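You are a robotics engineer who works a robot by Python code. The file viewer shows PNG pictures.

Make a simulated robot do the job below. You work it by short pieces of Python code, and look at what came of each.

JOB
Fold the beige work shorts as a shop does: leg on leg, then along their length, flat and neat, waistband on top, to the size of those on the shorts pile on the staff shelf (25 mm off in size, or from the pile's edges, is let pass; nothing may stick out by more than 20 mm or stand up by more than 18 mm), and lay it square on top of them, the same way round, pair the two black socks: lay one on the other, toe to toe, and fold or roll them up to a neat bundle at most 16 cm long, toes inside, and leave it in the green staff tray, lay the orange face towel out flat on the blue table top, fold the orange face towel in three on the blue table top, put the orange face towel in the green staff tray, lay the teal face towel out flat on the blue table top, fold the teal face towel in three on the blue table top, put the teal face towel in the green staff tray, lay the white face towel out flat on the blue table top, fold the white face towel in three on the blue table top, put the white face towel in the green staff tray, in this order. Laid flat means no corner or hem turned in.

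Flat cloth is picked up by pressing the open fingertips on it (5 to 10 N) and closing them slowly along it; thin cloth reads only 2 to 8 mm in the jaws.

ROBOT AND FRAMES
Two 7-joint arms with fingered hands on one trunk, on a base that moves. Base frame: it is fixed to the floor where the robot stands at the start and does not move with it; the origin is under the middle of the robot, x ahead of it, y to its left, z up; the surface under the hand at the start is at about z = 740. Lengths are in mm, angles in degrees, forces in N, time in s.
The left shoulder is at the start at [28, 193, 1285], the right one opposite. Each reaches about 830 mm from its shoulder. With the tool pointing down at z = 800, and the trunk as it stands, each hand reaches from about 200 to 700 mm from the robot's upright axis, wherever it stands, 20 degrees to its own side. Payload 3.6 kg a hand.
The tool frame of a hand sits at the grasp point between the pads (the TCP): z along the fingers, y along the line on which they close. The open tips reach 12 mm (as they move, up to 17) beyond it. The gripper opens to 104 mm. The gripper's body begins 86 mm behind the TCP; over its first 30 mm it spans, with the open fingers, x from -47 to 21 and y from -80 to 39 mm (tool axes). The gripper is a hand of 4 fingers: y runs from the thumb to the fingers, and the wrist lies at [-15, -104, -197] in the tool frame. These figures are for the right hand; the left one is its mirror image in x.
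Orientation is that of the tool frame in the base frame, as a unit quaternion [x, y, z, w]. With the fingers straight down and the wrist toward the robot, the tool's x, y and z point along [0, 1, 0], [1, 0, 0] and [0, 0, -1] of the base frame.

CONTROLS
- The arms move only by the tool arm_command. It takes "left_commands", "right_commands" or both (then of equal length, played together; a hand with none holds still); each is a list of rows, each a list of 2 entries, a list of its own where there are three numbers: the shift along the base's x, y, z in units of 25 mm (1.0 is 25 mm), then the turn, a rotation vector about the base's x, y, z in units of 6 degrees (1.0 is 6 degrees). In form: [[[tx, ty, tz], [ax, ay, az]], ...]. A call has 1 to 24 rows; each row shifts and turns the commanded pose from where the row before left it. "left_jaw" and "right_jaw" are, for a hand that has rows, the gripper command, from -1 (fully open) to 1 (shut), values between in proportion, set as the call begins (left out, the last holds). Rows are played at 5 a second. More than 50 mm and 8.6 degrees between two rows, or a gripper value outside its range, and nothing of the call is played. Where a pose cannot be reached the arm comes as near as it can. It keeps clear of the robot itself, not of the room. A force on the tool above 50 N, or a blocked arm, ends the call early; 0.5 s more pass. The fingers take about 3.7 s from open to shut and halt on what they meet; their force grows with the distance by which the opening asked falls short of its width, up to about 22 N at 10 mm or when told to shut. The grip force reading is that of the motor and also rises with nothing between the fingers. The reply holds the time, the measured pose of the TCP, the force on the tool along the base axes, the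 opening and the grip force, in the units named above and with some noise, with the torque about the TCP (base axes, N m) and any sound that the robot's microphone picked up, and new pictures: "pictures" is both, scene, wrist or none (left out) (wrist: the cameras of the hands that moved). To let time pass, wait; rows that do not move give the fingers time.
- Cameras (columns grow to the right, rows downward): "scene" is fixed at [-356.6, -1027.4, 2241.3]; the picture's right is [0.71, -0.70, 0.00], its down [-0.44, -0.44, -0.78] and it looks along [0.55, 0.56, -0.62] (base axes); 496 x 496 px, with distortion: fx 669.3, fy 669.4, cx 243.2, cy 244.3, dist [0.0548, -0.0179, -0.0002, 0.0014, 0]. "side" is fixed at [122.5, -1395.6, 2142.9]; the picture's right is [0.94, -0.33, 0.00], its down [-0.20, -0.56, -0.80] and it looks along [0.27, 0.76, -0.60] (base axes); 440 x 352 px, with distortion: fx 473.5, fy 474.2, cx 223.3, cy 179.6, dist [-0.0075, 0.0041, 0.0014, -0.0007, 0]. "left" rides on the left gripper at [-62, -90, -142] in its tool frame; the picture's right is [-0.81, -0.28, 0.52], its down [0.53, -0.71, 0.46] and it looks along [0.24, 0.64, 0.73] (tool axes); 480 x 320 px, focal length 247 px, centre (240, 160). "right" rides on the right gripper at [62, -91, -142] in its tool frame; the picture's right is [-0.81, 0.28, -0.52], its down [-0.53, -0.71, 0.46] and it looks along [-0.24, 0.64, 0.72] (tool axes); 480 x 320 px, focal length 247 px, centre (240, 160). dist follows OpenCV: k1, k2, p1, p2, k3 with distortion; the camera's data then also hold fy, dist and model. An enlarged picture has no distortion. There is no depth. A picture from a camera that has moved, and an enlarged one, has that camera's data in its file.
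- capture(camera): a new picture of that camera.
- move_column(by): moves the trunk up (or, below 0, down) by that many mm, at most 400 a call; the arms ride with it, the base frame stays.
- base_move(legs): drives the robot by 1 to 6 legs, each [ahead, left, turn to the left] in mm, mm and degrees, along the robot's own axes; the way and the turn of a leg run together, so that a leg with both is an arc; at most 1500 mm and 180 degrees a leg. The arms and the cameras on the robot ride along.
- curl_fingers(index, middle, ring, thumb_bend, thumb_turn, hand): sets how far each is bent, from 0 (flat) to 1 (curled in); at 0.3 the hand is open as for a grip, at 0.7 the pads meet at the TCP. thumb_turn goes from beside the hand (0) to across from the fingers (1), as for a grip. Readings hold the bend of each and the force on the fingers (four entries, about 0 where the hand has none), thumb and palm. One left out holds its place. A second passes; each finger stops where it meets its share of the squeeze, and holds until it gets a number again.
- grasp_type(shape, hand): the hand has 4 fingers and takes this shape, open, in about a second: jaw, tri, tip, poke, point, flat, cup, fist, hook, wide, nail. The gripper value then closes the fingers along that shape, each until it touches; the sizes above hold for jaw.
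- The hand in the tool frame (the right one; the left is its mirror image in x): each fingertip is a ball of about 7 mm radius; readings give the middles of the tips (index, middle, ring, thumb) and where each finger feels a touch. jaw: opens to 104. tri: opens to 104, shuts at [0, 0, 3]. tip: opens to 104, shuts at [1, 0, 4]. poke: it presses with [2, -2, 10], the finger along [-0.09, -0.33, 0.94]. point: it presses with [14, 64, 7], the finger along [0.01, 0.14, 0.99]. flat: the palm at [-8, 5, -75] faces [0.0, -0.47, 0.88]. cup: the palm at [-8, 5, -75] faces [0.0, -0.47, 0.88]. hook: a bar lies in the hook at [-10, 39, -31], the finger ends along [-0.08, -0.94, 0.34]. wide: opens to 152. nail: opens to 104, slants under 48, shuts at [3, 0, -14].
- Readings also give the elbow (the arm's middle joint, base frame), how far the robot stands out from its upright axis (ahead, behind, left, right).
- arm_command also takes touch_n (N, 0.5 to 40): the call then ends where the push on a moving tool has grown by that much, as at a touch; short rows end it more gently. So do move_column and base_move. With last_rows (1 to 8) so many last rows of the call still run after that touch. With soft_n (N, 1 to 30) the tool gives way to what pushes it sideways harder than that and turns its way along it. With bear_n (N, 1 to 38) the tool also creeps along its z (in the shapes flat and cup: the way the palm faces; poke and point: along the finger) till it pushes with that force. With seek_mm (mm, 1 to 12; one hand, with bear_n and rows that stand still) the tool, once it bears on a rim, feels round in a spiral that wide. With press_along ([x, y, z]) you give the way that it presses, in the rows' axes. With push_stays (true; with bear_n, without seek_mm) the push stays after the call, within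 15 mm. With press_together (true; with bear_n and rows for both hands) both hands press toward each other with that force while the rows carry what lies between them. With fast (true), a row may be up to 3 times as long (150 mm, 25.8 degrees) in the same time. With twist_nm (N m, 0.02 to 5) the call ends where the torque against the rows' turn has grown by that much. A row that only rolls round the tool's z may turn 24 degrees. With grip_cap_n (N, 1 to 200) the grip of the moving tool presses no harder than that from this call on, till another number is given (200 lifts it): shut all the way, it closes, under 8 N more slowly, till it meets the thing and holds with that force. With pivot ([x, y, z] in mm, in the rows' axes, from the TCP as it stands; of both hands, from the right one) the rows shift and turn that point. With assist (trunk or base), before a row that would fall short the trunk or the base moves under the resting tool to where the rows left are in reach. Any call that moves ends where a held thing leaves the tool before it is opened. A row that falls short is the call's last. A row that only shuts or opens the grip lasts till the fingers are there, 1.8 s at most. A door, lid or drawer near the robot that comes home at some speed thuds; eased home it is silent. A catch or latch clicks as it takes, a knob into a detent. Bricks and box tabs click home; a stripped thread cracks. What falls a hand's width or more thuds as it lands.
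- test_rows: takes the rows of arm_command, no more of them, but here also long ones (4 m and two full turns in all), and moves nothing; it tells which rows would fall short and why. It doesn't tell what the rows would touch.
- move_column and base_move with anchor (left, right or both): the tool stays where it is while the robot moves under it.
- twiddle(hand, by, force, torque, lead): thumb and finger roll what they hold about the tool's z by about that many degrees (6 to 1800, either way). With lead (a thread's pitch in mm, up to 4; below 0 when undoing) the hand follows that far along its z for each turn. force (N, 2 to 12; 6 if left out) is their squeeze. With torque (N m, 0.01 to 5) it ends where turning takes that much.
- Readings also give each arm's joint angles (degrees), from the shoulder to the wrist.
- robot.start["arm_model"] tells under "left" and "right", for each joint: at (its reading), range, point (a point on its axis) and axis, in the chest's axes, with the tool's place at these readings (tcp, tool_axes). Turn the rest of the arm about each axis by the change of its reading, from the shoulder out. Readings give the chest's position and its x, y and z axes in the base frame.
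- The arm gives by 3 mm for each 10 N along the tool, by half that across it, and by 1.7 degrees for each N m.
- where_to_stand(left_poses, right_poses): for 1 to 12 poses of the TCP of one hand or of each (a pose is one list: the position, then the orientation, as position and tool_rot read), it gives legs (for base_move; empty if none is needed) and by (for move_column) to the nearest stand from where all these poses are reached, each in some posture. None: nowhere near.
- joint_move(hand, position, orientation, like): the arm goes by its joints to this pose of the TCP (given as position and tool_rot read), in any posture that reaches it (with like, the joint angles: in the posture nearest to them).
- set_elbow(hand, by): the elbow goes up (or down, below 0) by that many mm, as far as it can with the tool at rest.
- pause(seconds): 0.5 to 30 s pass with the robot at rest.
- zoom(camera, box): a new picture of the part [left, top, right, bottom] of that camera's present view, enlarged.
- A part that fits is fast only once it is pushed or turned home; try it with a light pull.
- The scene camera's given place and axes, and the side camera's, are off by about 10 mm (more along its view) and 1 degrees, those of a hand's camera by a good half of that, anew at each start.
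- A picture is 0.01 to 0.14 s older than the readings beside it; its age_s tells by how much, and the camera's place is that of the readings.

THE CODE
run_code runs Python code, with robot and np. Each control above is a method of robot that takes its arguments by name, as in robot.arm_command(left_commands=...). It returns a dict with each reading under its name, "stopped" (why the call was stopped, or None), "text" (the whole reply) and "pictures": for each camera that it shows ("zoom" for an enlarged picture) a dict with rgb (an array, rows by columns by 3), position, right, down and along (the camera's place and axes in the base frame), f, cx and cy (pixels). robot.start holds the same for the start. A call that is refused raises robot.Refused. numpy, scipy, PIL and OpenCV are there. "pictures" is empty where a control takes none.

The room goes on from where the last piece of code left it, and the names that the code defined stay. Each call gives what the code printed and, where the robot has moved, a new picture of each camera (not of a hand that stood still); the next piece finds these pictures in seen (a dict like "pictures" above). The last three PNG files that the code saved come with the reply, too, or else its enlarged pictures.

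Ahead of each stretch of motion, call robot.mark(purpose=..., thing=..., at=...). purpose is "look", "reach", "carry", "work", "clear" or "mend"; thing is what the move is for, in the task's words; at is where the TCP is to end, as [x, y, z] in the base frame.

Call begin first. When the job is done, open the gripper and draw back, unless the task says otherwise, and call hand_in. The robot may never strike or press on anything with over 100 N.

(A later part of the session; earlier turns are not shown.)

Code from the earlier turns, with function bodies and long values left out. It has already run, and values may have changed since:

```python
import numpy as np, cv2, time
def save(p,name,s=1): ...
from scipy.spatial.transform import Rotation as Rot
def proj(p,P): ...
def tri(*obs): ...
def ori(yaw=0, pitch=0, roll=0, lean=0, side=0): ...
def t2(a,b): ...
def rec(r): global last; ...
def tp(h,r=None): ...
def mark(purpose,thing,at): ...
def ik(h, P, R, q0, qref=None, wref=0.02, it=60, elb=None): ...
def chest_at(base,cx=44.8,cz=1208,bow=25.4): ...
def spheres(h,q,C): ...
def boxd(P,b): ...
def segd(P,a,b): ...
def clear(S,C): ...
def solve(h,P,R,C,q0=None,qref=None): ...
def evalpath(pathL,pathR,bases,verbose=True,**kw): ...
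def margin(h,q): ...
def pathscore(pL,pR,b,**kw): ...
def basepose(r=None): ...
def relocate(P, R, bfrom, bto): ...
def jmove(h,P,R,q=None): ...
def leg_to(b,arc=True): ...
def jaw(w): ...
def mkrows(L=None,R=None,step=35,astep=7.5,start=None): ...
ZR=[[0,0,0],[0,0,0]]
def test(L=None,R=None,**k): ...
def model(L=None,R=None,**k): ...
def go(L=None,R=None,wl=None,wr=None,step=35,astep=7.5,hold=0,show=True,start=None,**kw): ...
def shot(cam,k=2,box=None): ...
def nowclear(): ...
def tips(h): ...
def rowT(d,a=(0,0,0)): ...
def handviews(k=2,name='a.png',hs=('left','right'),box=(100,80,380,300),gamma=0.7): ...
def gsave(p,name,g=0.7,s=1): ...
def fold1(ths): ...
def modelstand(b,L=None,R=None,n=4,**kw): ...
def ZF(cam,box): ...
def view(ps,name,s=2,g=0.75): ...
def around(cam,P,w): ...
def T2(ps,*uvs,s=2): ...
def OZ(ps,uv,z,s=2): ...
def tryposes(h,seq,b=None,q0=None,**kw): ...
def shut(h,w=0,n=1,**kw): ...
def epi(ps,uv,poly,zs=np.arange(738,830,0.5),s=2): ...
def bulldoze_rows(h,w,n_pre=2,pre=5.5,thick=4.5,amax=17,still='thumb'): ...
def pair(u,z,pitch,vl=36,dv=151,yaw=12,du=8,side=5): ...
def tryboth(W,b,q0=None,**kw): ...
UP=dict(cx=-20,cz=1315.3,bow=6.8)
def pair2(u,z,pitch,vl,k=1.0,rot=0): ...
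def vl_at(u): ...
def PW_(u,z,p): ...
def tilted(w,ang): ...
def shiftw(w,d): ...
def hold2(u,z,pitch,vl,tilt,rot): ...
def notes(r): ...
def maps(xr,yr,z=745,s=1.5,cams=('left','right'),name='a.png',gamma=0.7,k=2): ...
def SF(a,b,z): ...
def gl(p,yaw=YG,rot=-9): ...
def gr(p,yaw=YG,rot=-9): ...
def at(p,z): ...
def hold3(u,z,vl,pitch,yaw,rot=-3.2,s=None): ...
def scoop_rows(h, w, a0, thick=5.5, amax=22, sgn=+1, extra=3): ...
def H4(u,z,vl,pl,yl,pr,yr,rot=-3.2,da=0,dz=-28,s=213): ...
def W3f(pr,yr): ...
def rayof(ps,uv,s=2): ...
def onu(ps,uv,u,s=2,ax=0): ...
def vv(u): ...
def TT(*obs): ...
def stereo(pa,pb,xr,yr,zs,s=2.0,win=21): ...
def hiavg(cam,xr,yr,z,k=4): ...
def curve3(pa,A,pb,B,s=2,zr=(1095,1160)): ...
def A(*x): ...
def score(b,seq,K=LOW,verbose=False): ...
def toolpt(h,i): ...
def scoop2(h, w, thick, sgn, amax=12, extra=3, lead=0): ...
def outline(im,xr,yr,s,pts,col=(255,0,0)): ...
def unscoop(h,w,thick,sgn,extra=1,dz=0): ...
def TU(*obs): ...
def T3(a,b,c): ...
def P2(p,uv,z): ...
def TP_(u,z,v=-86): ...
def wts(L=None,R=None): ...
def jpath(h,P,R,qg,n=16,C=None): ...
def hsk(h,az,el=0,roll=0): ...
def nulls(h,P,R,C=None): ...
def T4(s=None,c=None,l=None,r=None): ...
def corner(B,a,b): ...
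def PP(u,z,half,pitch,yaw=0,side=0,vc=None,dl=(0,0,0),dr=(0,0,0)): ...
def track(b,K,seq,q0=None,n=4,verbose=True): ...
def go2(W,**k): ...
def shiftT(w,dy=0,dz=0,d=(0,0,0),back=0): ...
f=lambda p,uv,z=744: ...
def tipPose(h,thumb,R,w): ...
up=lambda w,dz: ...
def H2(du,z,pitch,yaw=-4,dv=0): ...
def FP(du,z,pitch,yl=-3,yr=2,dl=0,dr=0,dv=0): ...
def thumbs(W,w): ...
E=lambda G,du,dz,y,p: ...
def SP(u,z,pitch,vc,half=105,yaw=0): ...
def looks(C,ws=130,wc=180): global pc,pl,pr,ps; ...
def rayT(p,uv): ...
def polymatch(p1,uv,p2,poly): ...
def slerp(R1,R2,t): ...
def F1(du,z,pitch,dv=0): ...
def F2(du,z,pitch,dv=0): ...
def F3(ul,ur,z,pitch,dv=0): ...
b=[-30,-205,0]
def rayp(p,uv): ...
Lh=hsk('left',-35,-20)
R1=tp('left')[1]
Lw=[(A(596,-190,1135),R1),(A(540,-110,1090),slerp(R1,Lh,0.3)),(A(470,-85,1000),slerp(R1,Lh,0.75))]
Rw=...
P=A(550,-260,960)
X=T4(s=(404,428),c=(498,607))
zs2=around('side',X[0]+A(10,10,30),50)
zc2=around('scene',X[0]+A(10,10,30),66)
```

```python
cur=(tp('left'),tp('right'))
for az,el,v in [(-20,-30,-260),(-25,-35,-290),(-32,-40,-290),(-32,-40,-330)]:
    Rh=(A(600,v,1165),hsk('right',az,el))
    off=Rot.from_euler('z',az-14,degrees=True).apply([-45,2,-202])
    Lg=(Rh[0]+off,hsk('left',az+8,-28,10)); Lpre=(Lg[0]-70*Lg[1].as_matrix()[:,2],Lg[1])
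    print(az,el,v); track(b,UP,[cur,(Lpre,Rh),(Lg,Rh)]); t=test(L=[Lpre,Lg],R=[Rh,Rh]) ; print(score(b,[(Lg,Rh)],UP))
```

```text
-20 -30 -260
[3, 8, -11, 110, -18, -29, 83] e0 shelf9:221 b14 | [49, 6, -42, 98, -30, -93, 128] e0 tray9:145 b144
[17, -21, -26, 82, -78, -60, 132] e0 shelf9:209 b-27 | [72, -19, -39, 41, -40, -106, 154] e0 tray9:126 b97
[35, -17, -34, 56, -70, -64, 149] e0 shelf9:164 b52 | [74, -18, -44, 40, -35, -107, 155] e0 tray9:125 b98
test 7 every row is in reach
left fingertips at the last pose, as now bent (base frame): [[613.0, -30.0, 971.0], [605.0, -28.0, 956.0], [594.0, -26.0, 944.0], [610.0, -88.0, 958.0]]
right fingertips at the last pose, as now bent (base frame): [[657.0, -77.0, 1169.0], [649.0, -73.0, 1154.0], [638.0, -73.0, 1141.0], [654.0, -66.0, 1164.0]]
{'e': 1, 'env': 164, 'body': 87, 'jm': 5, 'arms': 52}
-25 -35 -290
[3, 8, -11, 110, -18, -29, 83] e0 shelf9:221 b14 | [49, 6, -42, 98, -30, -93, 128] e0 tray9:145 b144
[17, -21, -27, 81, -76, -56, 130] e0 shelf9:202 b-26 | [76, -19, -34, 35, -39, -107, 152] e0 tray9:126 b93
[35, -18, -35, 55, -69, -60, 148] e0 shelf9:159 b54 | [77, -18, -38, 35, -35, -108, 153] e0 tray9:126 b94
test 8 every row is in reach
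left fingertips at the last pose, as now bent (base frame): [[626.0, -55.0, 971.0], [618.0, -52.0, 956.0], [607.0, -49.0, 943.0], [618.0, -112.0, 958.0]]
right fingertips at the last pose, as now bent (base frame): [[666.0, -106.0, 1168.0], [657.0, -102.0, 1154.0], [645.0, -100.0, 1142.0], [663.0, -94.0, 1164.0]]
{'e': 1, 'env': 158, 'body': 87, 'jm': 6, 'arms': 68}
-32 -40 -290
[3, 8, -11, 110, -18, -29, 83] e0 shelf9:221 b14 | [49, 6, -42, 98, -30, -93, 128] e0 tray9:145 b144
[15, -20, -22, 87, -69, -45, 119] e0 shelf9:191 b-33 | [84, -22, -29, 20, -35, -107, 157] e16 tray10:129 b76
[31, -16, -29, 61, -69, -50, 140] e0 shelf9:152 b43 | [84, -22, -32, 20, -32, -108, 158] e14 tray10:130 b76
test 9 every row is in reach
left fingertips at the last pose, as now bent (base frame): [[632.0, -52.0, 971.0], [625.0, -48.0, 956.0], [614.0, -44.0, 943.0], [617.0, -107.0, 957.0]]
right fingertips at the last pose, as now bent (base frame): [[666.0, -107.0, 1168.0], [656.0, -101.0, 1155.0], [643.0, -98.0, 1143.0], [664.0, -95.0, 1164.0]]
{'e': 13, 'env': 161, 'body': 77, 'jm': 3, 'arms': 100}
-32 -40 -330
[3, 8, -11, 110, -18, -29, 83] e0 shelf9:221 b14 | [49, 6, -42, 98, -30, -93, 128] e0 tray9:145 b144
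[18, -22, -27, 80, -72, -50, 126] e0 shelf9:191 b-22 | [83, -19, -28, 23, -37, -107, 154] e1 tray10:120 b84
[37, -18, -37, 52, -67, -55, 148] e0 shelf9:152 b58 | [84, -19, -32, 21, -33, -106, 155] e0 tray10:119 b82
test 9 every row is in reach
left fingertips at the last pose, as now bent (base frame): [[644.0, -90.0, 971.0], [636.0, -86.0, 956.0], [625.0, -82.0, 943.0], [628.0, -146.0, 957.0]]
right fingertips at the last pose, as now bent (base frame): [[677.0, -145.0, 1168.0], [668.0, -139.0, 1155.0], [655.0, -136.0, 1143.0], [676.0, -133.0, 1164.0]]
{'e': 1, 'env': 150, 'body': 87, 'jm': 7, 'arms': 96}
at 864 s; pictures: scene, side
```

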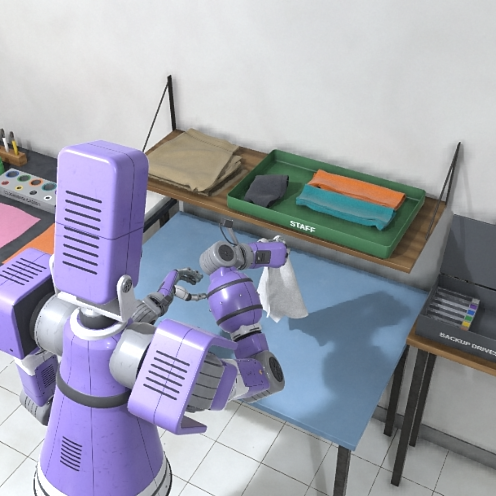

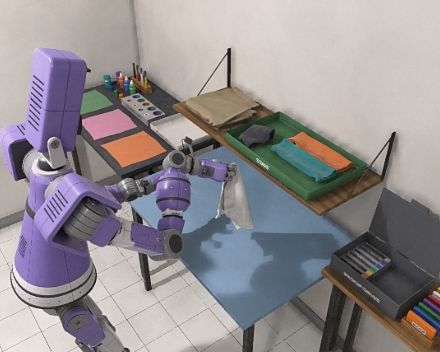

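```python
Rh=(A(575,-295,1160),hsk('right',-25,-33))
Lq=hsk('left',-20,-28,10)
Lw=[(A(462,-140,995),slerp(tp('left')[1],Lq,0.6)),(A(455,-215,985),Lq)]
Rw=[(A(572,-285,1158),hsk('right',-8,-30)),Rh]
mark('reach','white face towel',Lw[-1][0])
r=go(L=Lw,R=Rw,wl=36,astep=5,step=25,hold=4)
P=A(535,-260,960)
zs2=around('side',P,70); zc2=around('scene',P,100); pl=shot('left',2); view([zs2,zc2],'b.png',2,0.9); view([pl],'a.png',1,0.9)
```

```text
t 867.8 stopped None | base [ -29.7 -205.2] 0.2 chest [ -44.6 -203.8 1314.9] bow 7.0 [-536.0, 1.0]
  left [ 454.4 -215.8  985.5] y [0.42, 0.9, 0.15] z [0.83, -0.31, -0.47] F [1.8 1.3 1. ] w 36.9 gf 0.1 ff [0.0, 0.1, 0.0, 0.1, 0.0, 0.1] 
     el [  90.1    0.7 1022. ] q [25.9, 6.7, -58.4, 97.0, -51.6, -82.1, 141.2]
  right [ 575.3 -295.5 1159.7] y [-0.42, -0.91, -0.0] z [0.76, -0.35, -0.54] F [0.6 2.4 1.3] w 0.0 gf 22.0 ff [0.0, 0.1, 0.0, 0.0, 0.0, 0.0] 
     el [ 245.5 -305.1 1182. ] q [66.8, -13.4, -38.7, 55.3, -41.4, -115.2, 148.4]
offsets [0, 880, 1872]
offsets [0, 960]
at 873 s; pictures: scene, right, left, side, b.png, a.png
```

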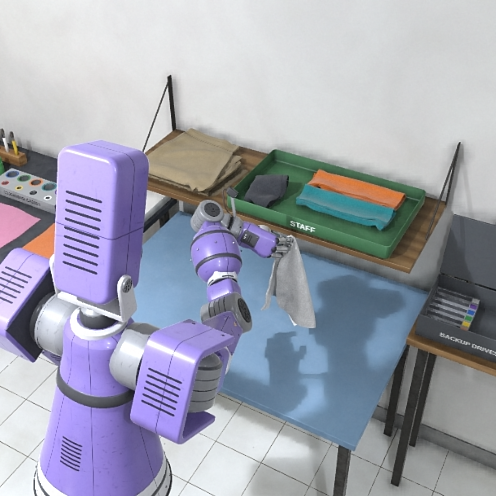

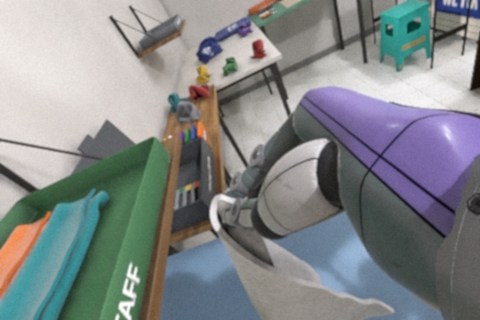

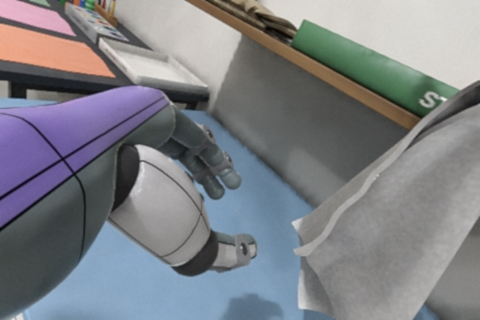

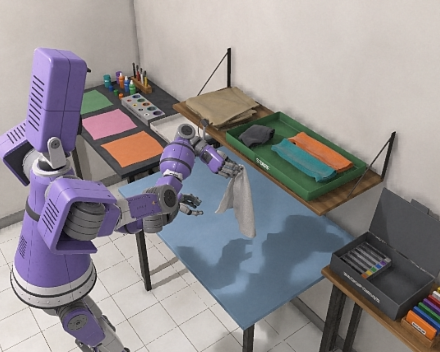

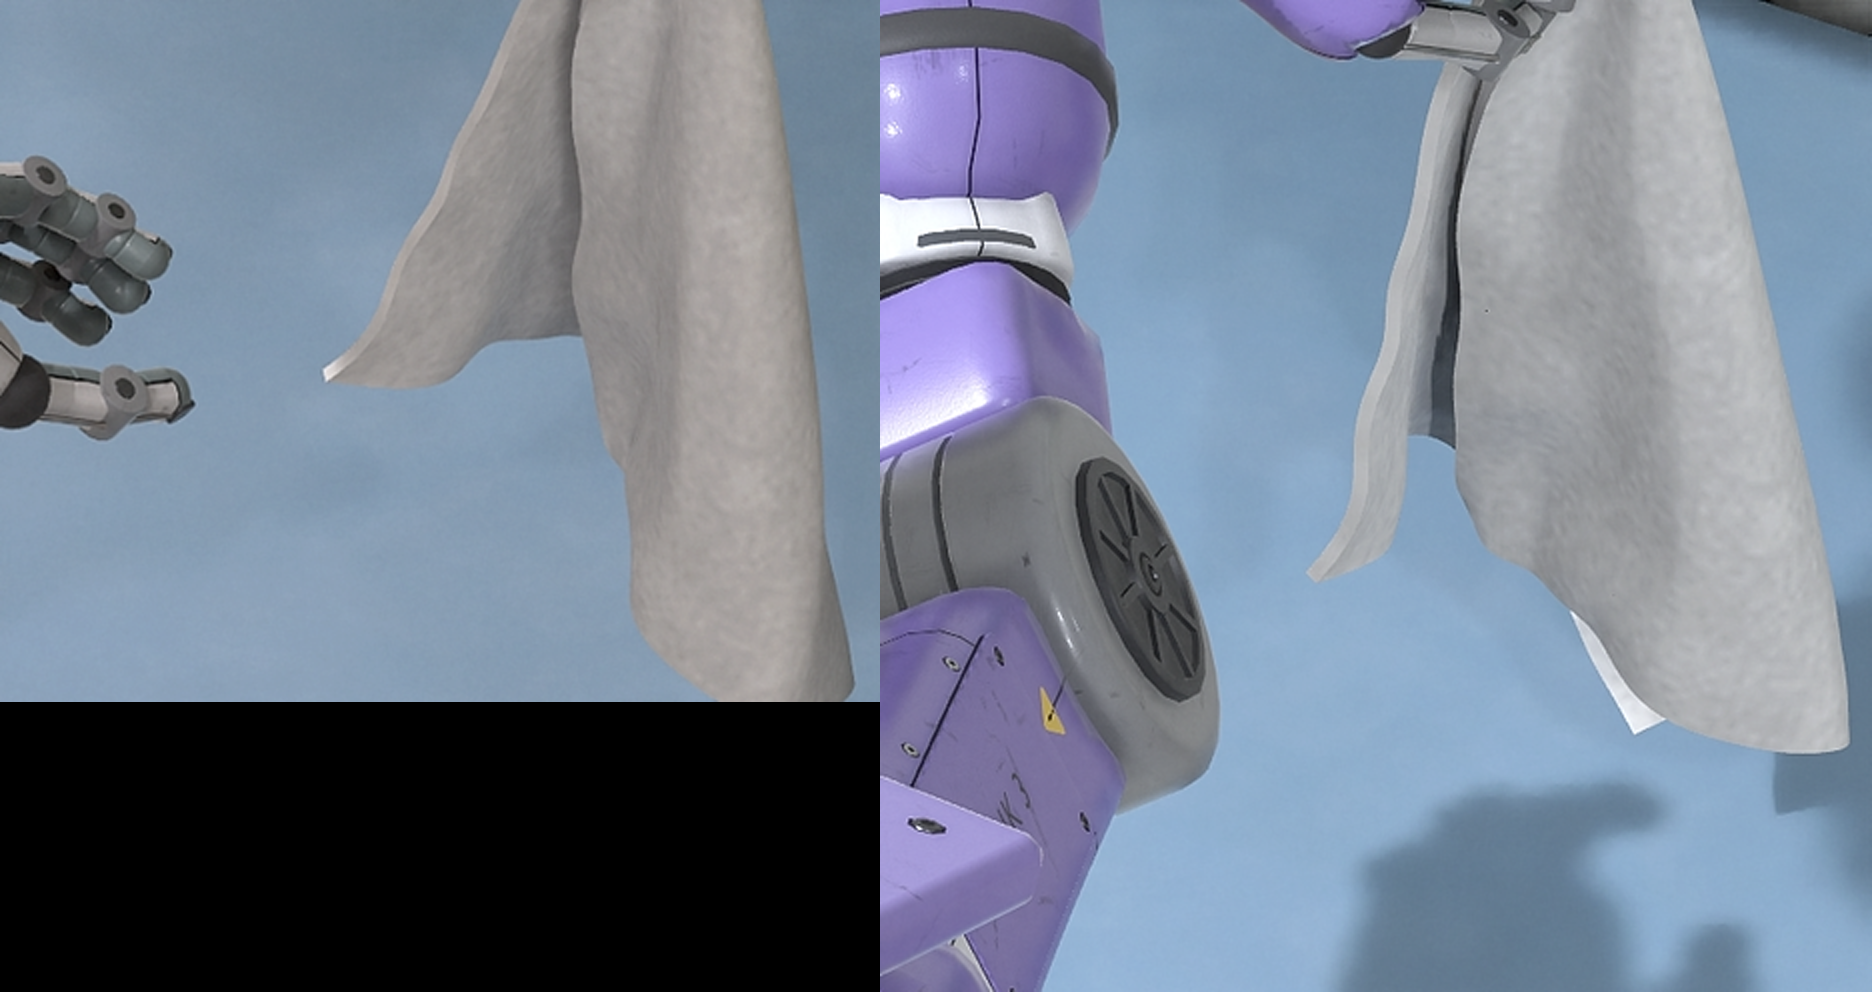

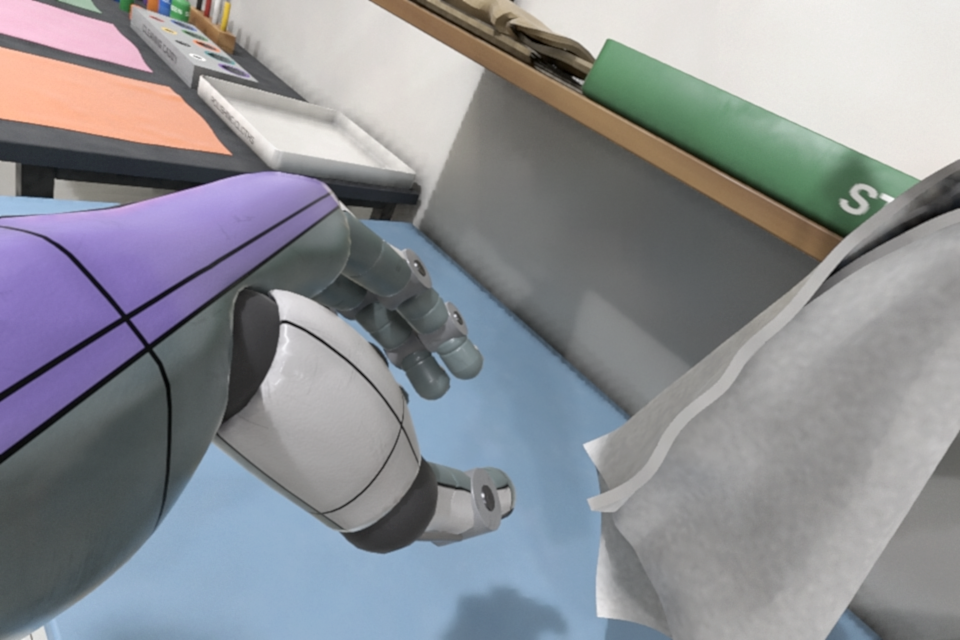

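```python
ps,pc=zs2,zc2
print('tip',T4(s=(327,376),c=(435,576),l=(590,505)))
As=[(327,376),(352,350),(375,315),(395,265),(425,210),(460,125),(500,50)]
for uv in [(455,548),(476,500),(484,440),(505,350)]: print('A',np.round(polymatch(zc2,uv,zs2,As)))
Bs=[(330,382),(370,386),(410,388),(445,380),(470,360),(490,342),(540,338),(578,335)]
for uv in [(470,570),(500,557),(520,525),(528,470),(530,437)]: print('B',np.round(polymatch(zc2,uv,zs2,Bs)))
Al=[(590,505),(620,497),(650,465),(680,420),(720,385),(750,345),(800,300)]
for uv in [(352,350),(375,315),(395,265),(425,210)]:
    best=min(((tri((zs2,(uv[0]/2,uv[1]/2)),(pl,np.array(a)*(1-t)+np.array(b_)*t))) for a,b_ in zip(Al[:-1],Al[1:]) for t in np.linspace(0,1,20)),key=lambda o:np.sum(o[1])); print('A2',np.round(best[0]))
z2=around('side',P,70); view([zs2,z2],'a.png',2,0.9)
```

```text
tip (array([ 492. , -259.6,  971.3]), array([3.4, 4.5, 1.9]))
A [ 482. -275.  993.]
A [ 493. -276. 1002.]
A [ 505. -272. 1013.]
A [ 520. -270. 1033.]
B [ 475. -283.  997.]
B [ 476. -292. 1003.]
B [ 520. -275.  969.]
B [ 548. -263.  961.]
B [ 591. -242.  929.]
A2 [ 498. -264.  985.]
A2 [ 506. -263.  995.]
A2 [ 516. -261. 1008.]
A2 [ 526. -262. 1025.]
offsets [0, 880, 1760]
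at 873 s; pictures: a.png
```

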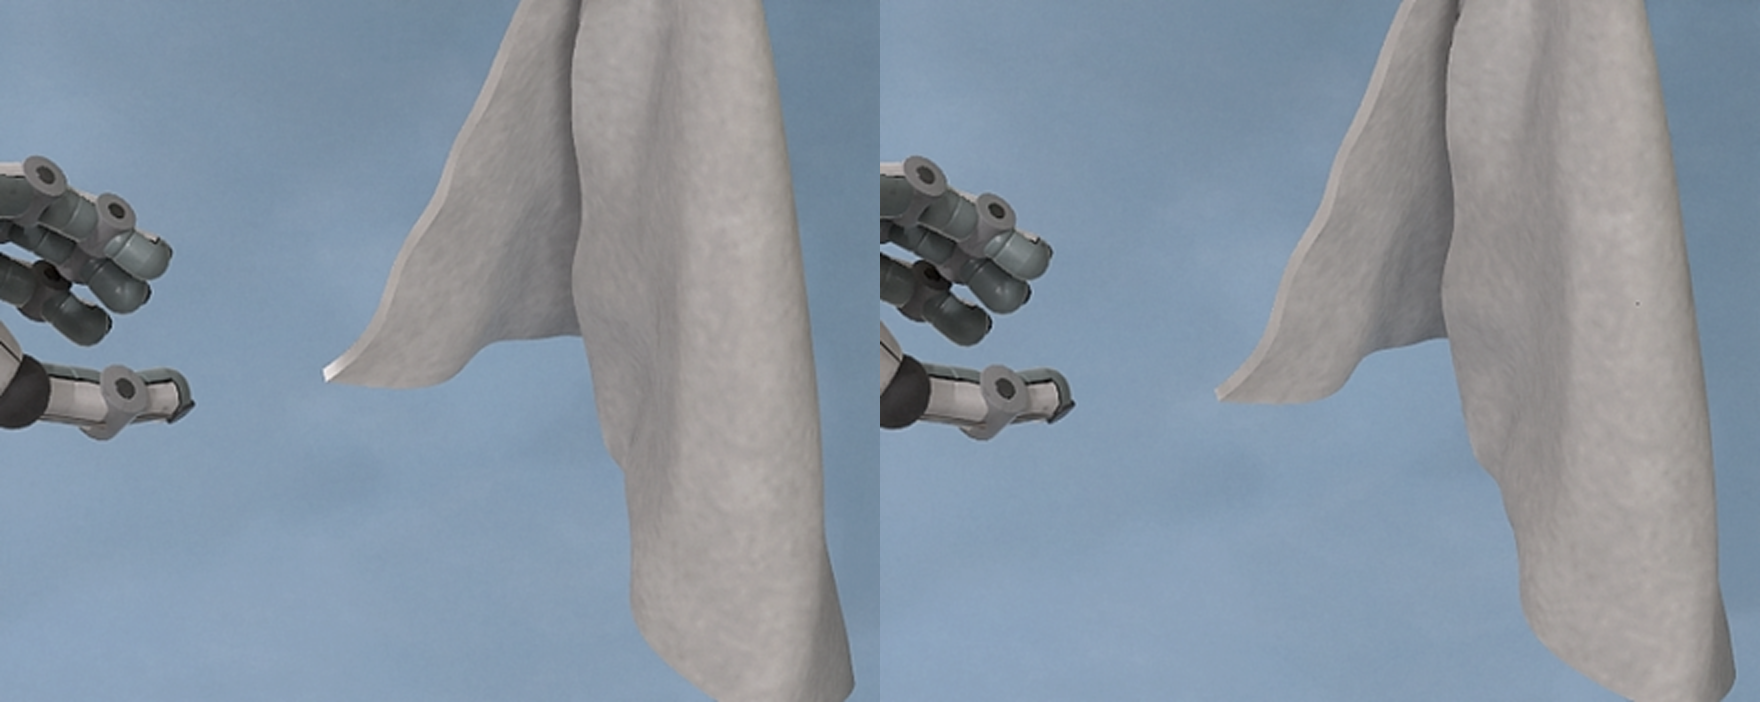

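```python
P=A(510,-265,975)
zs2=around('side',P,45); zc2=around('scene',P,60); zl=around('left',P,150); view([zs2,zc2],'b.png',2,0.9); view([zl],'a.png',2,0.9)
```

```text
offsets [0, 880, 1872]
offsets [0, 960]
at 873 s; pictures: b.png, a.png
```

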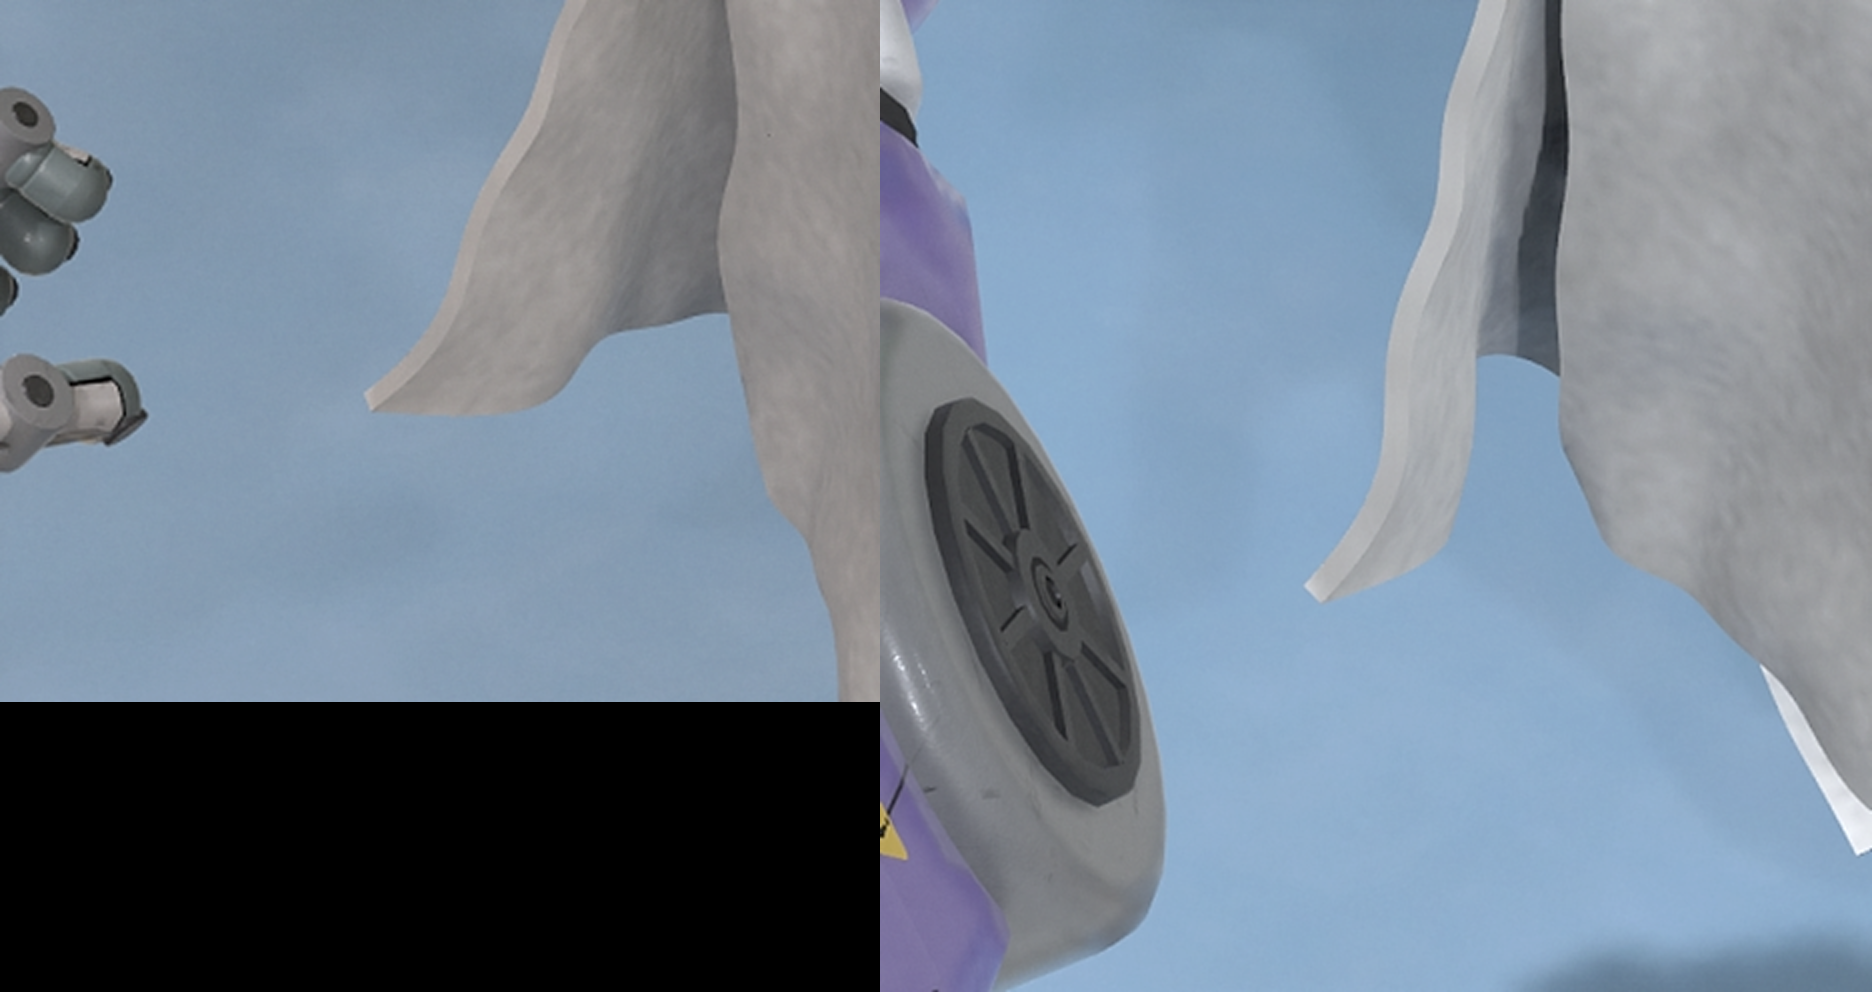

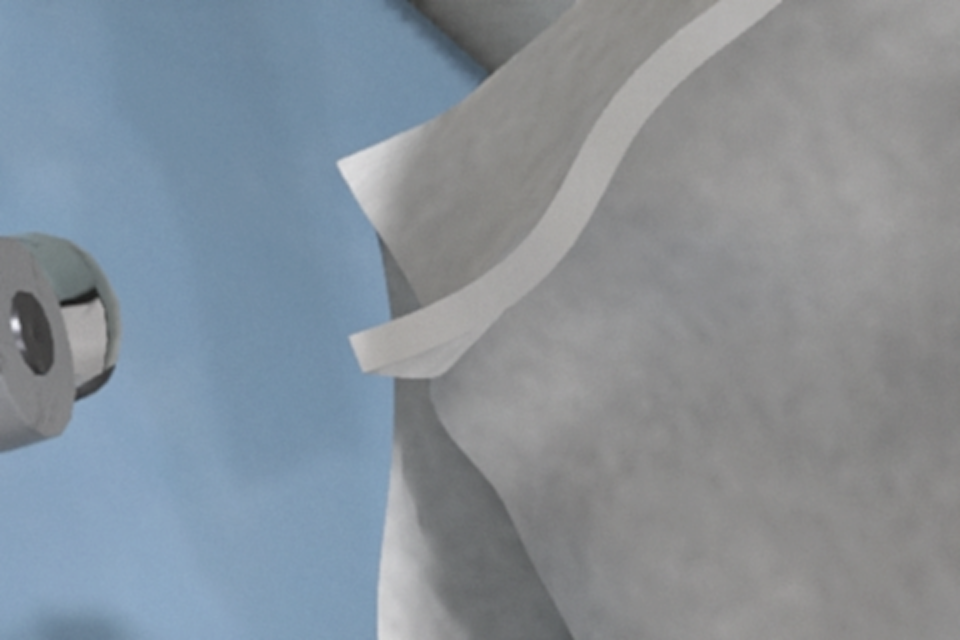

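```python
tip,e=TT((zs2,(369,402)),(zc2,(434,593)),(zl,(358,352))); print('tip',tip,e, TT((zs2,(369,402)),(zl,(358,352))))
Al=[(358,352),(430,327),(490,297),(545,250),(590,180),(630,110),(690,50),(750,0)]
HA=[polymatch(zs2,uv,zl,Al) for uv in [(410,365),(445,315),(468,260),(495,190)]]; print(np.round(HA))
Bl=[(365,370),(400,378),(435,377),(455,362),(480,330)]
HB=[polymatch(zs2,uv,zl,Bl) for uv in [(430,414),(490,415),(545,402)]]; print(np.round(HB))
print('Bc',TT((zs2,(548,400)),(zc2,(565,545))), 'thumb',TT((zs2,(108,395)),(zl,(45,318)))); print(np.round(tips('left')[3]))
```

```text
tip [ 496.1 -258.4  965.7] [0.7 1.6 2.1] (array([ 496.5, -257.6,  966. ]), array([1.4, 1.4]))
[[ 504. -261.  972.]
 [ 510. -264.  984.]
 [ 516. -263.  994.]
 [ 525. -261. 1006.]]
[[ 510. -258.  955.]
 [ 524. -260.  948.]
 [ 534. -265.  950.]]
Bc (array([ 534.2, -264. ,  947.2]), array([1.9, 1.9])) thumb (array([ 450.1, -235.6,  975.5]), array([0.5, 0.5]))
[ 446. -240.  980.]
at 873 s; pictures: none, as the robot has not moved
```

```python
Lq=hsk('left',-13,-30,6); M=Lq.as_matrix(); zg,yg=M[:,2],M[:,1]
G=A(522,-262,971)-3*zg
mark('reach','white face towel',G)
r=go(L=[(G-58*zg+6*yg,Lq),(G-35*zg,Lq),(G,Lq)],step=[22,14,12],hold=1)
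zs2=around('side',P,45); zc2=around('scene',P,60); zl=around('left',P,150); view([zs2,zc2],'b.png',2,0.9); view([zl],'a.png',2,0.9)
```

```text
t 874.5 stopped None | base [ -29.7 -205.2] 0.2 chest [ -45.  -203.6 1315.1] bow 6.9 [-536.0, 1.0]
  left [ 519.8 -260.3  972.5] y [0.28, 0.96, 0.08] z [0.84, -0.2, -0.5] F [1.4 1.5 1.1] w 36.9 gf 0.1 ff [0.0, 0.0, 0.1, 0.1, 0.0, 0.0] 
     el [ 169.7  -70.7 1075. ] q [44.2, -6.2, -66.6, 67.7, -38.3, -88.7, 156.7]
offsets [0, 880, 1872]
offsets [0, 960]
at 876 s; pictures: scene, left, side, b.png, a.png
```

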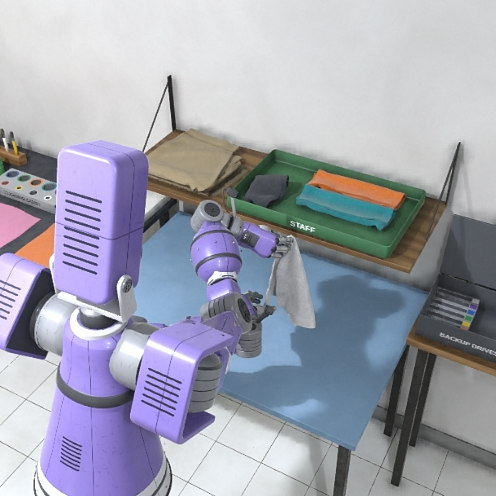

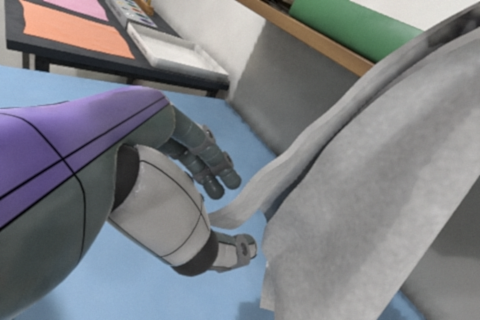

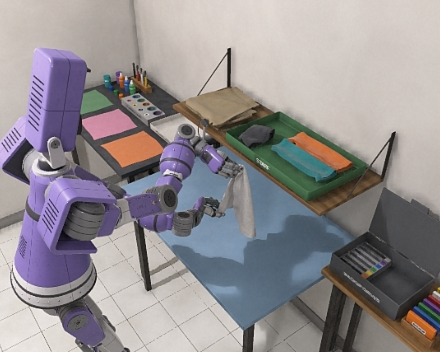

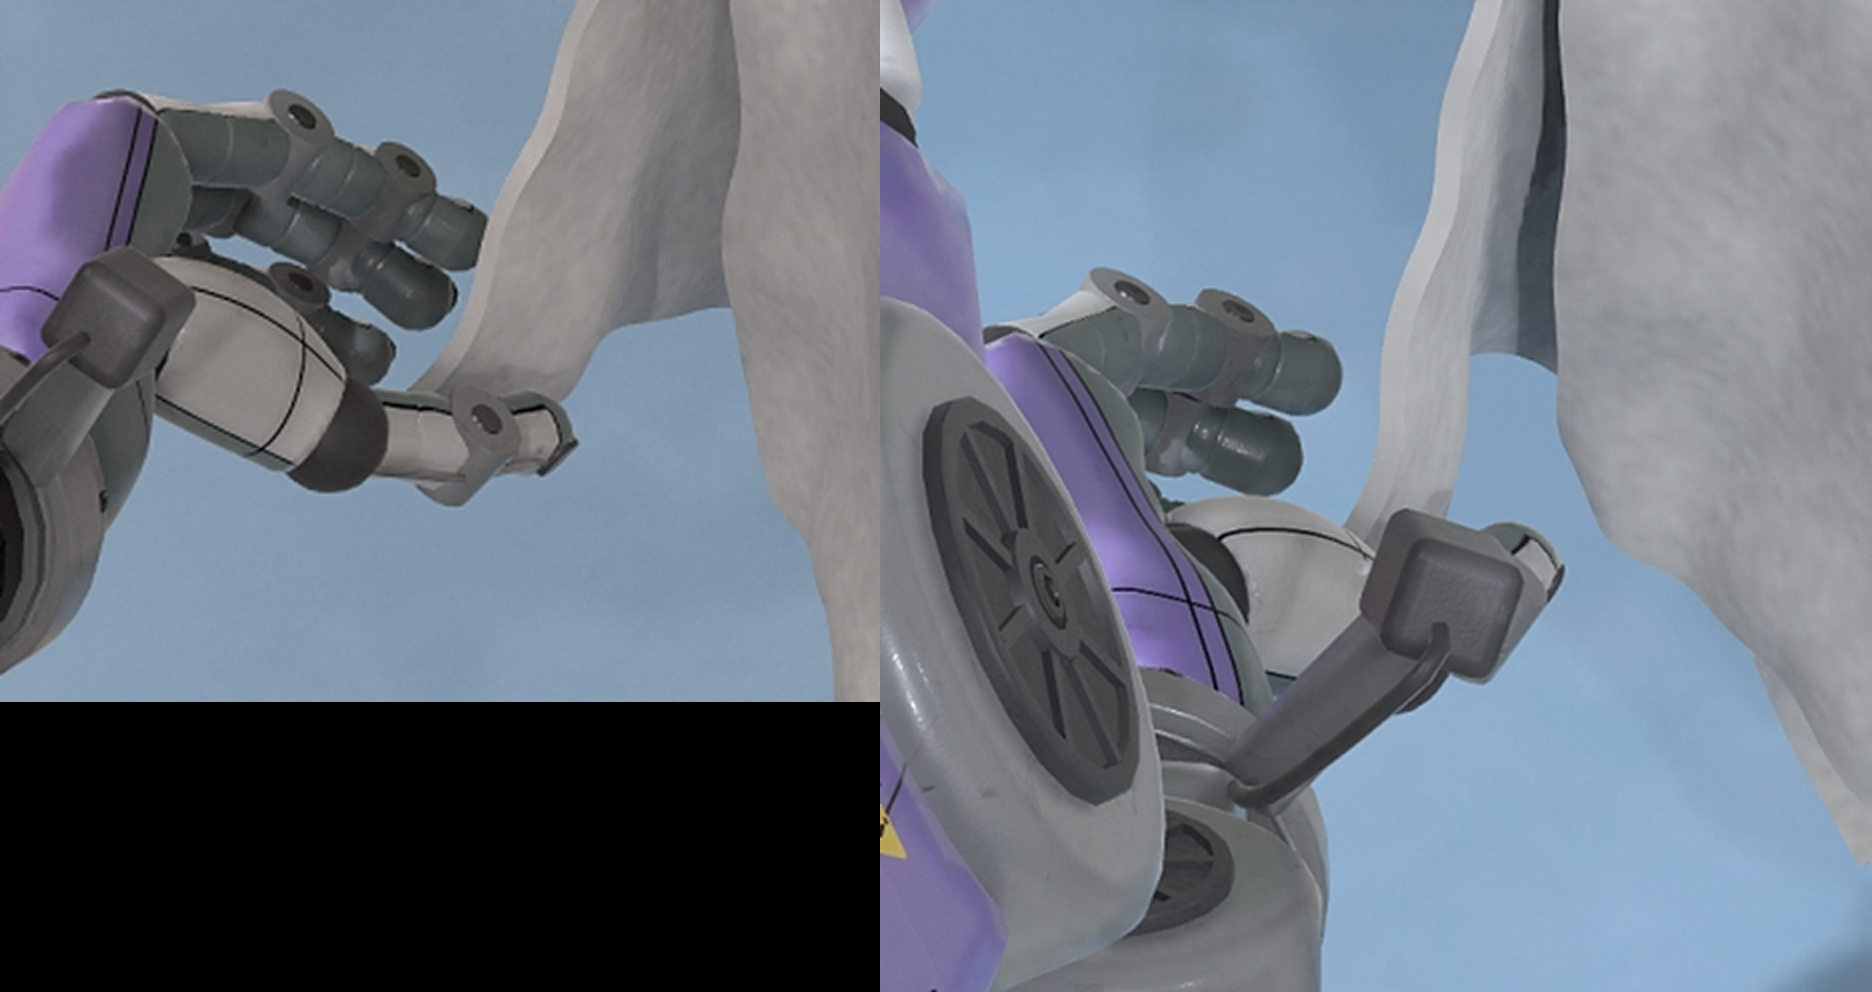

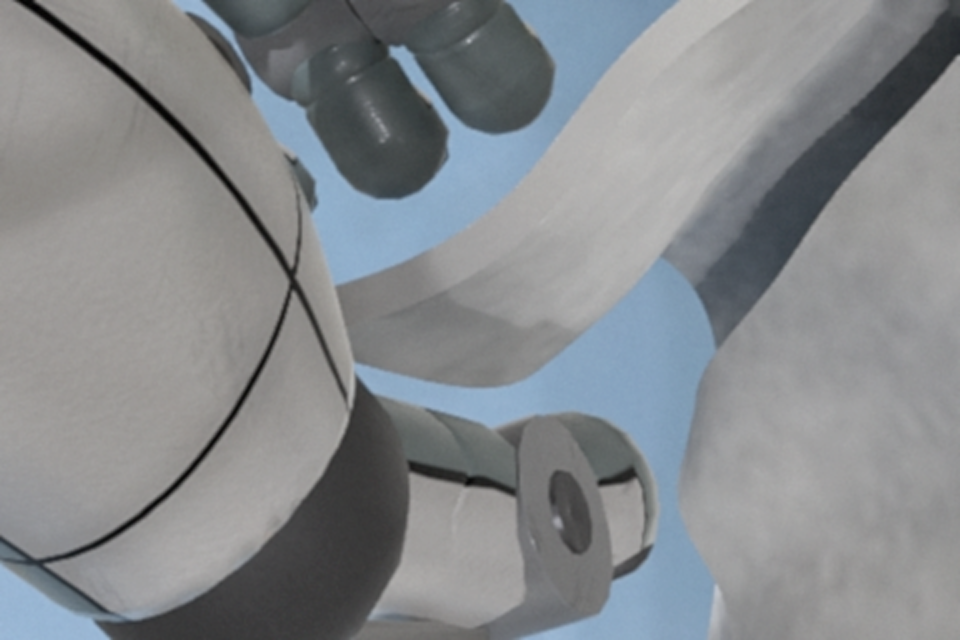

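```python
p,R=tp('left'); tl=lambda X:np.round(R.inv().apply(X-p),1)
Al=[(345,320),(420,285),(490,240),(545,185),(590,120),(640,60),(710,0)]
for uv in [(430,385),(460,335),(480,270),(505,205)]: print('A',tl(polymatch(zs2,uv,zl,Al)))
print('B',tl(TT((zs2,(565,390)),(zl,(520,380)))[0]))
print('thumb',tl(TT((zs2,(538,428)),(zl,(590,485)))[0]),'index',tl(TT((zs2,(455,235)),(zl,(495,72)),(zc2,(425,375)))[0]),'middle',tl(TT((zs2,(420,295)),(zl,(388,140)),(zc2,(385,455)))[0]))
print([tl(t) for t in tips('left')])
```

```text
A [27.4 16.2 12.8]
A [11.6 13.2  9.3]
A [-5.7 12.2  3.3]
A [-15.9  20.9   7. ]
B [21.6 13.2 40.9]
thumb [  5.  -19.2  10.6] index [-5.2 23.4  0.2] middle [12.3 25.6  3.2]
[array([-6. , 26.1,  3.3]), array([11.2, 24.5,  3.7]), array([27.9, 25.2,  0.4]), array([ -0.1, -26.4,   2.9])]
at 876 s; pictures: none, as the robot has not moved
```

```python
zs2=around('side',P,36); zc2=around('scene',P,50); zl=around('left',P,150); zr=around('right',P,120)
def draw(ps_,pts,name,g=0.9):
    ims=[]
    for q in ps_:
        im=cv2.resize((255*(q['rgb']/255.)**g).astype(np.uint8),None,fx=2,fy=2,interpolation=cv2.INTER_CUBIC)
        for X,c in pts:
            u,v=proj(q,X); cv2.circle(im,(int(2*u+.5),int(2*v+.5)),4,c,-1)
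        ims.append(im)
    H=max(i.shape[0] for i in ims); save(np.hstack([np.pad(i,((0,H-i.shape[0]),(0,0),(0,0))) for i in ims]),name)
pts=[(p+R.apply([0,y,3]),(255,0,0)) for y in (-10,0,10)]+[(t,(0,255,0)) for t in tips('left')]
draw([zs2,zc2],pts,'b.png'); draw([zl,zr],pts,'a.png')
```

```text
at 876 s; pictures: b.png, a.png
```

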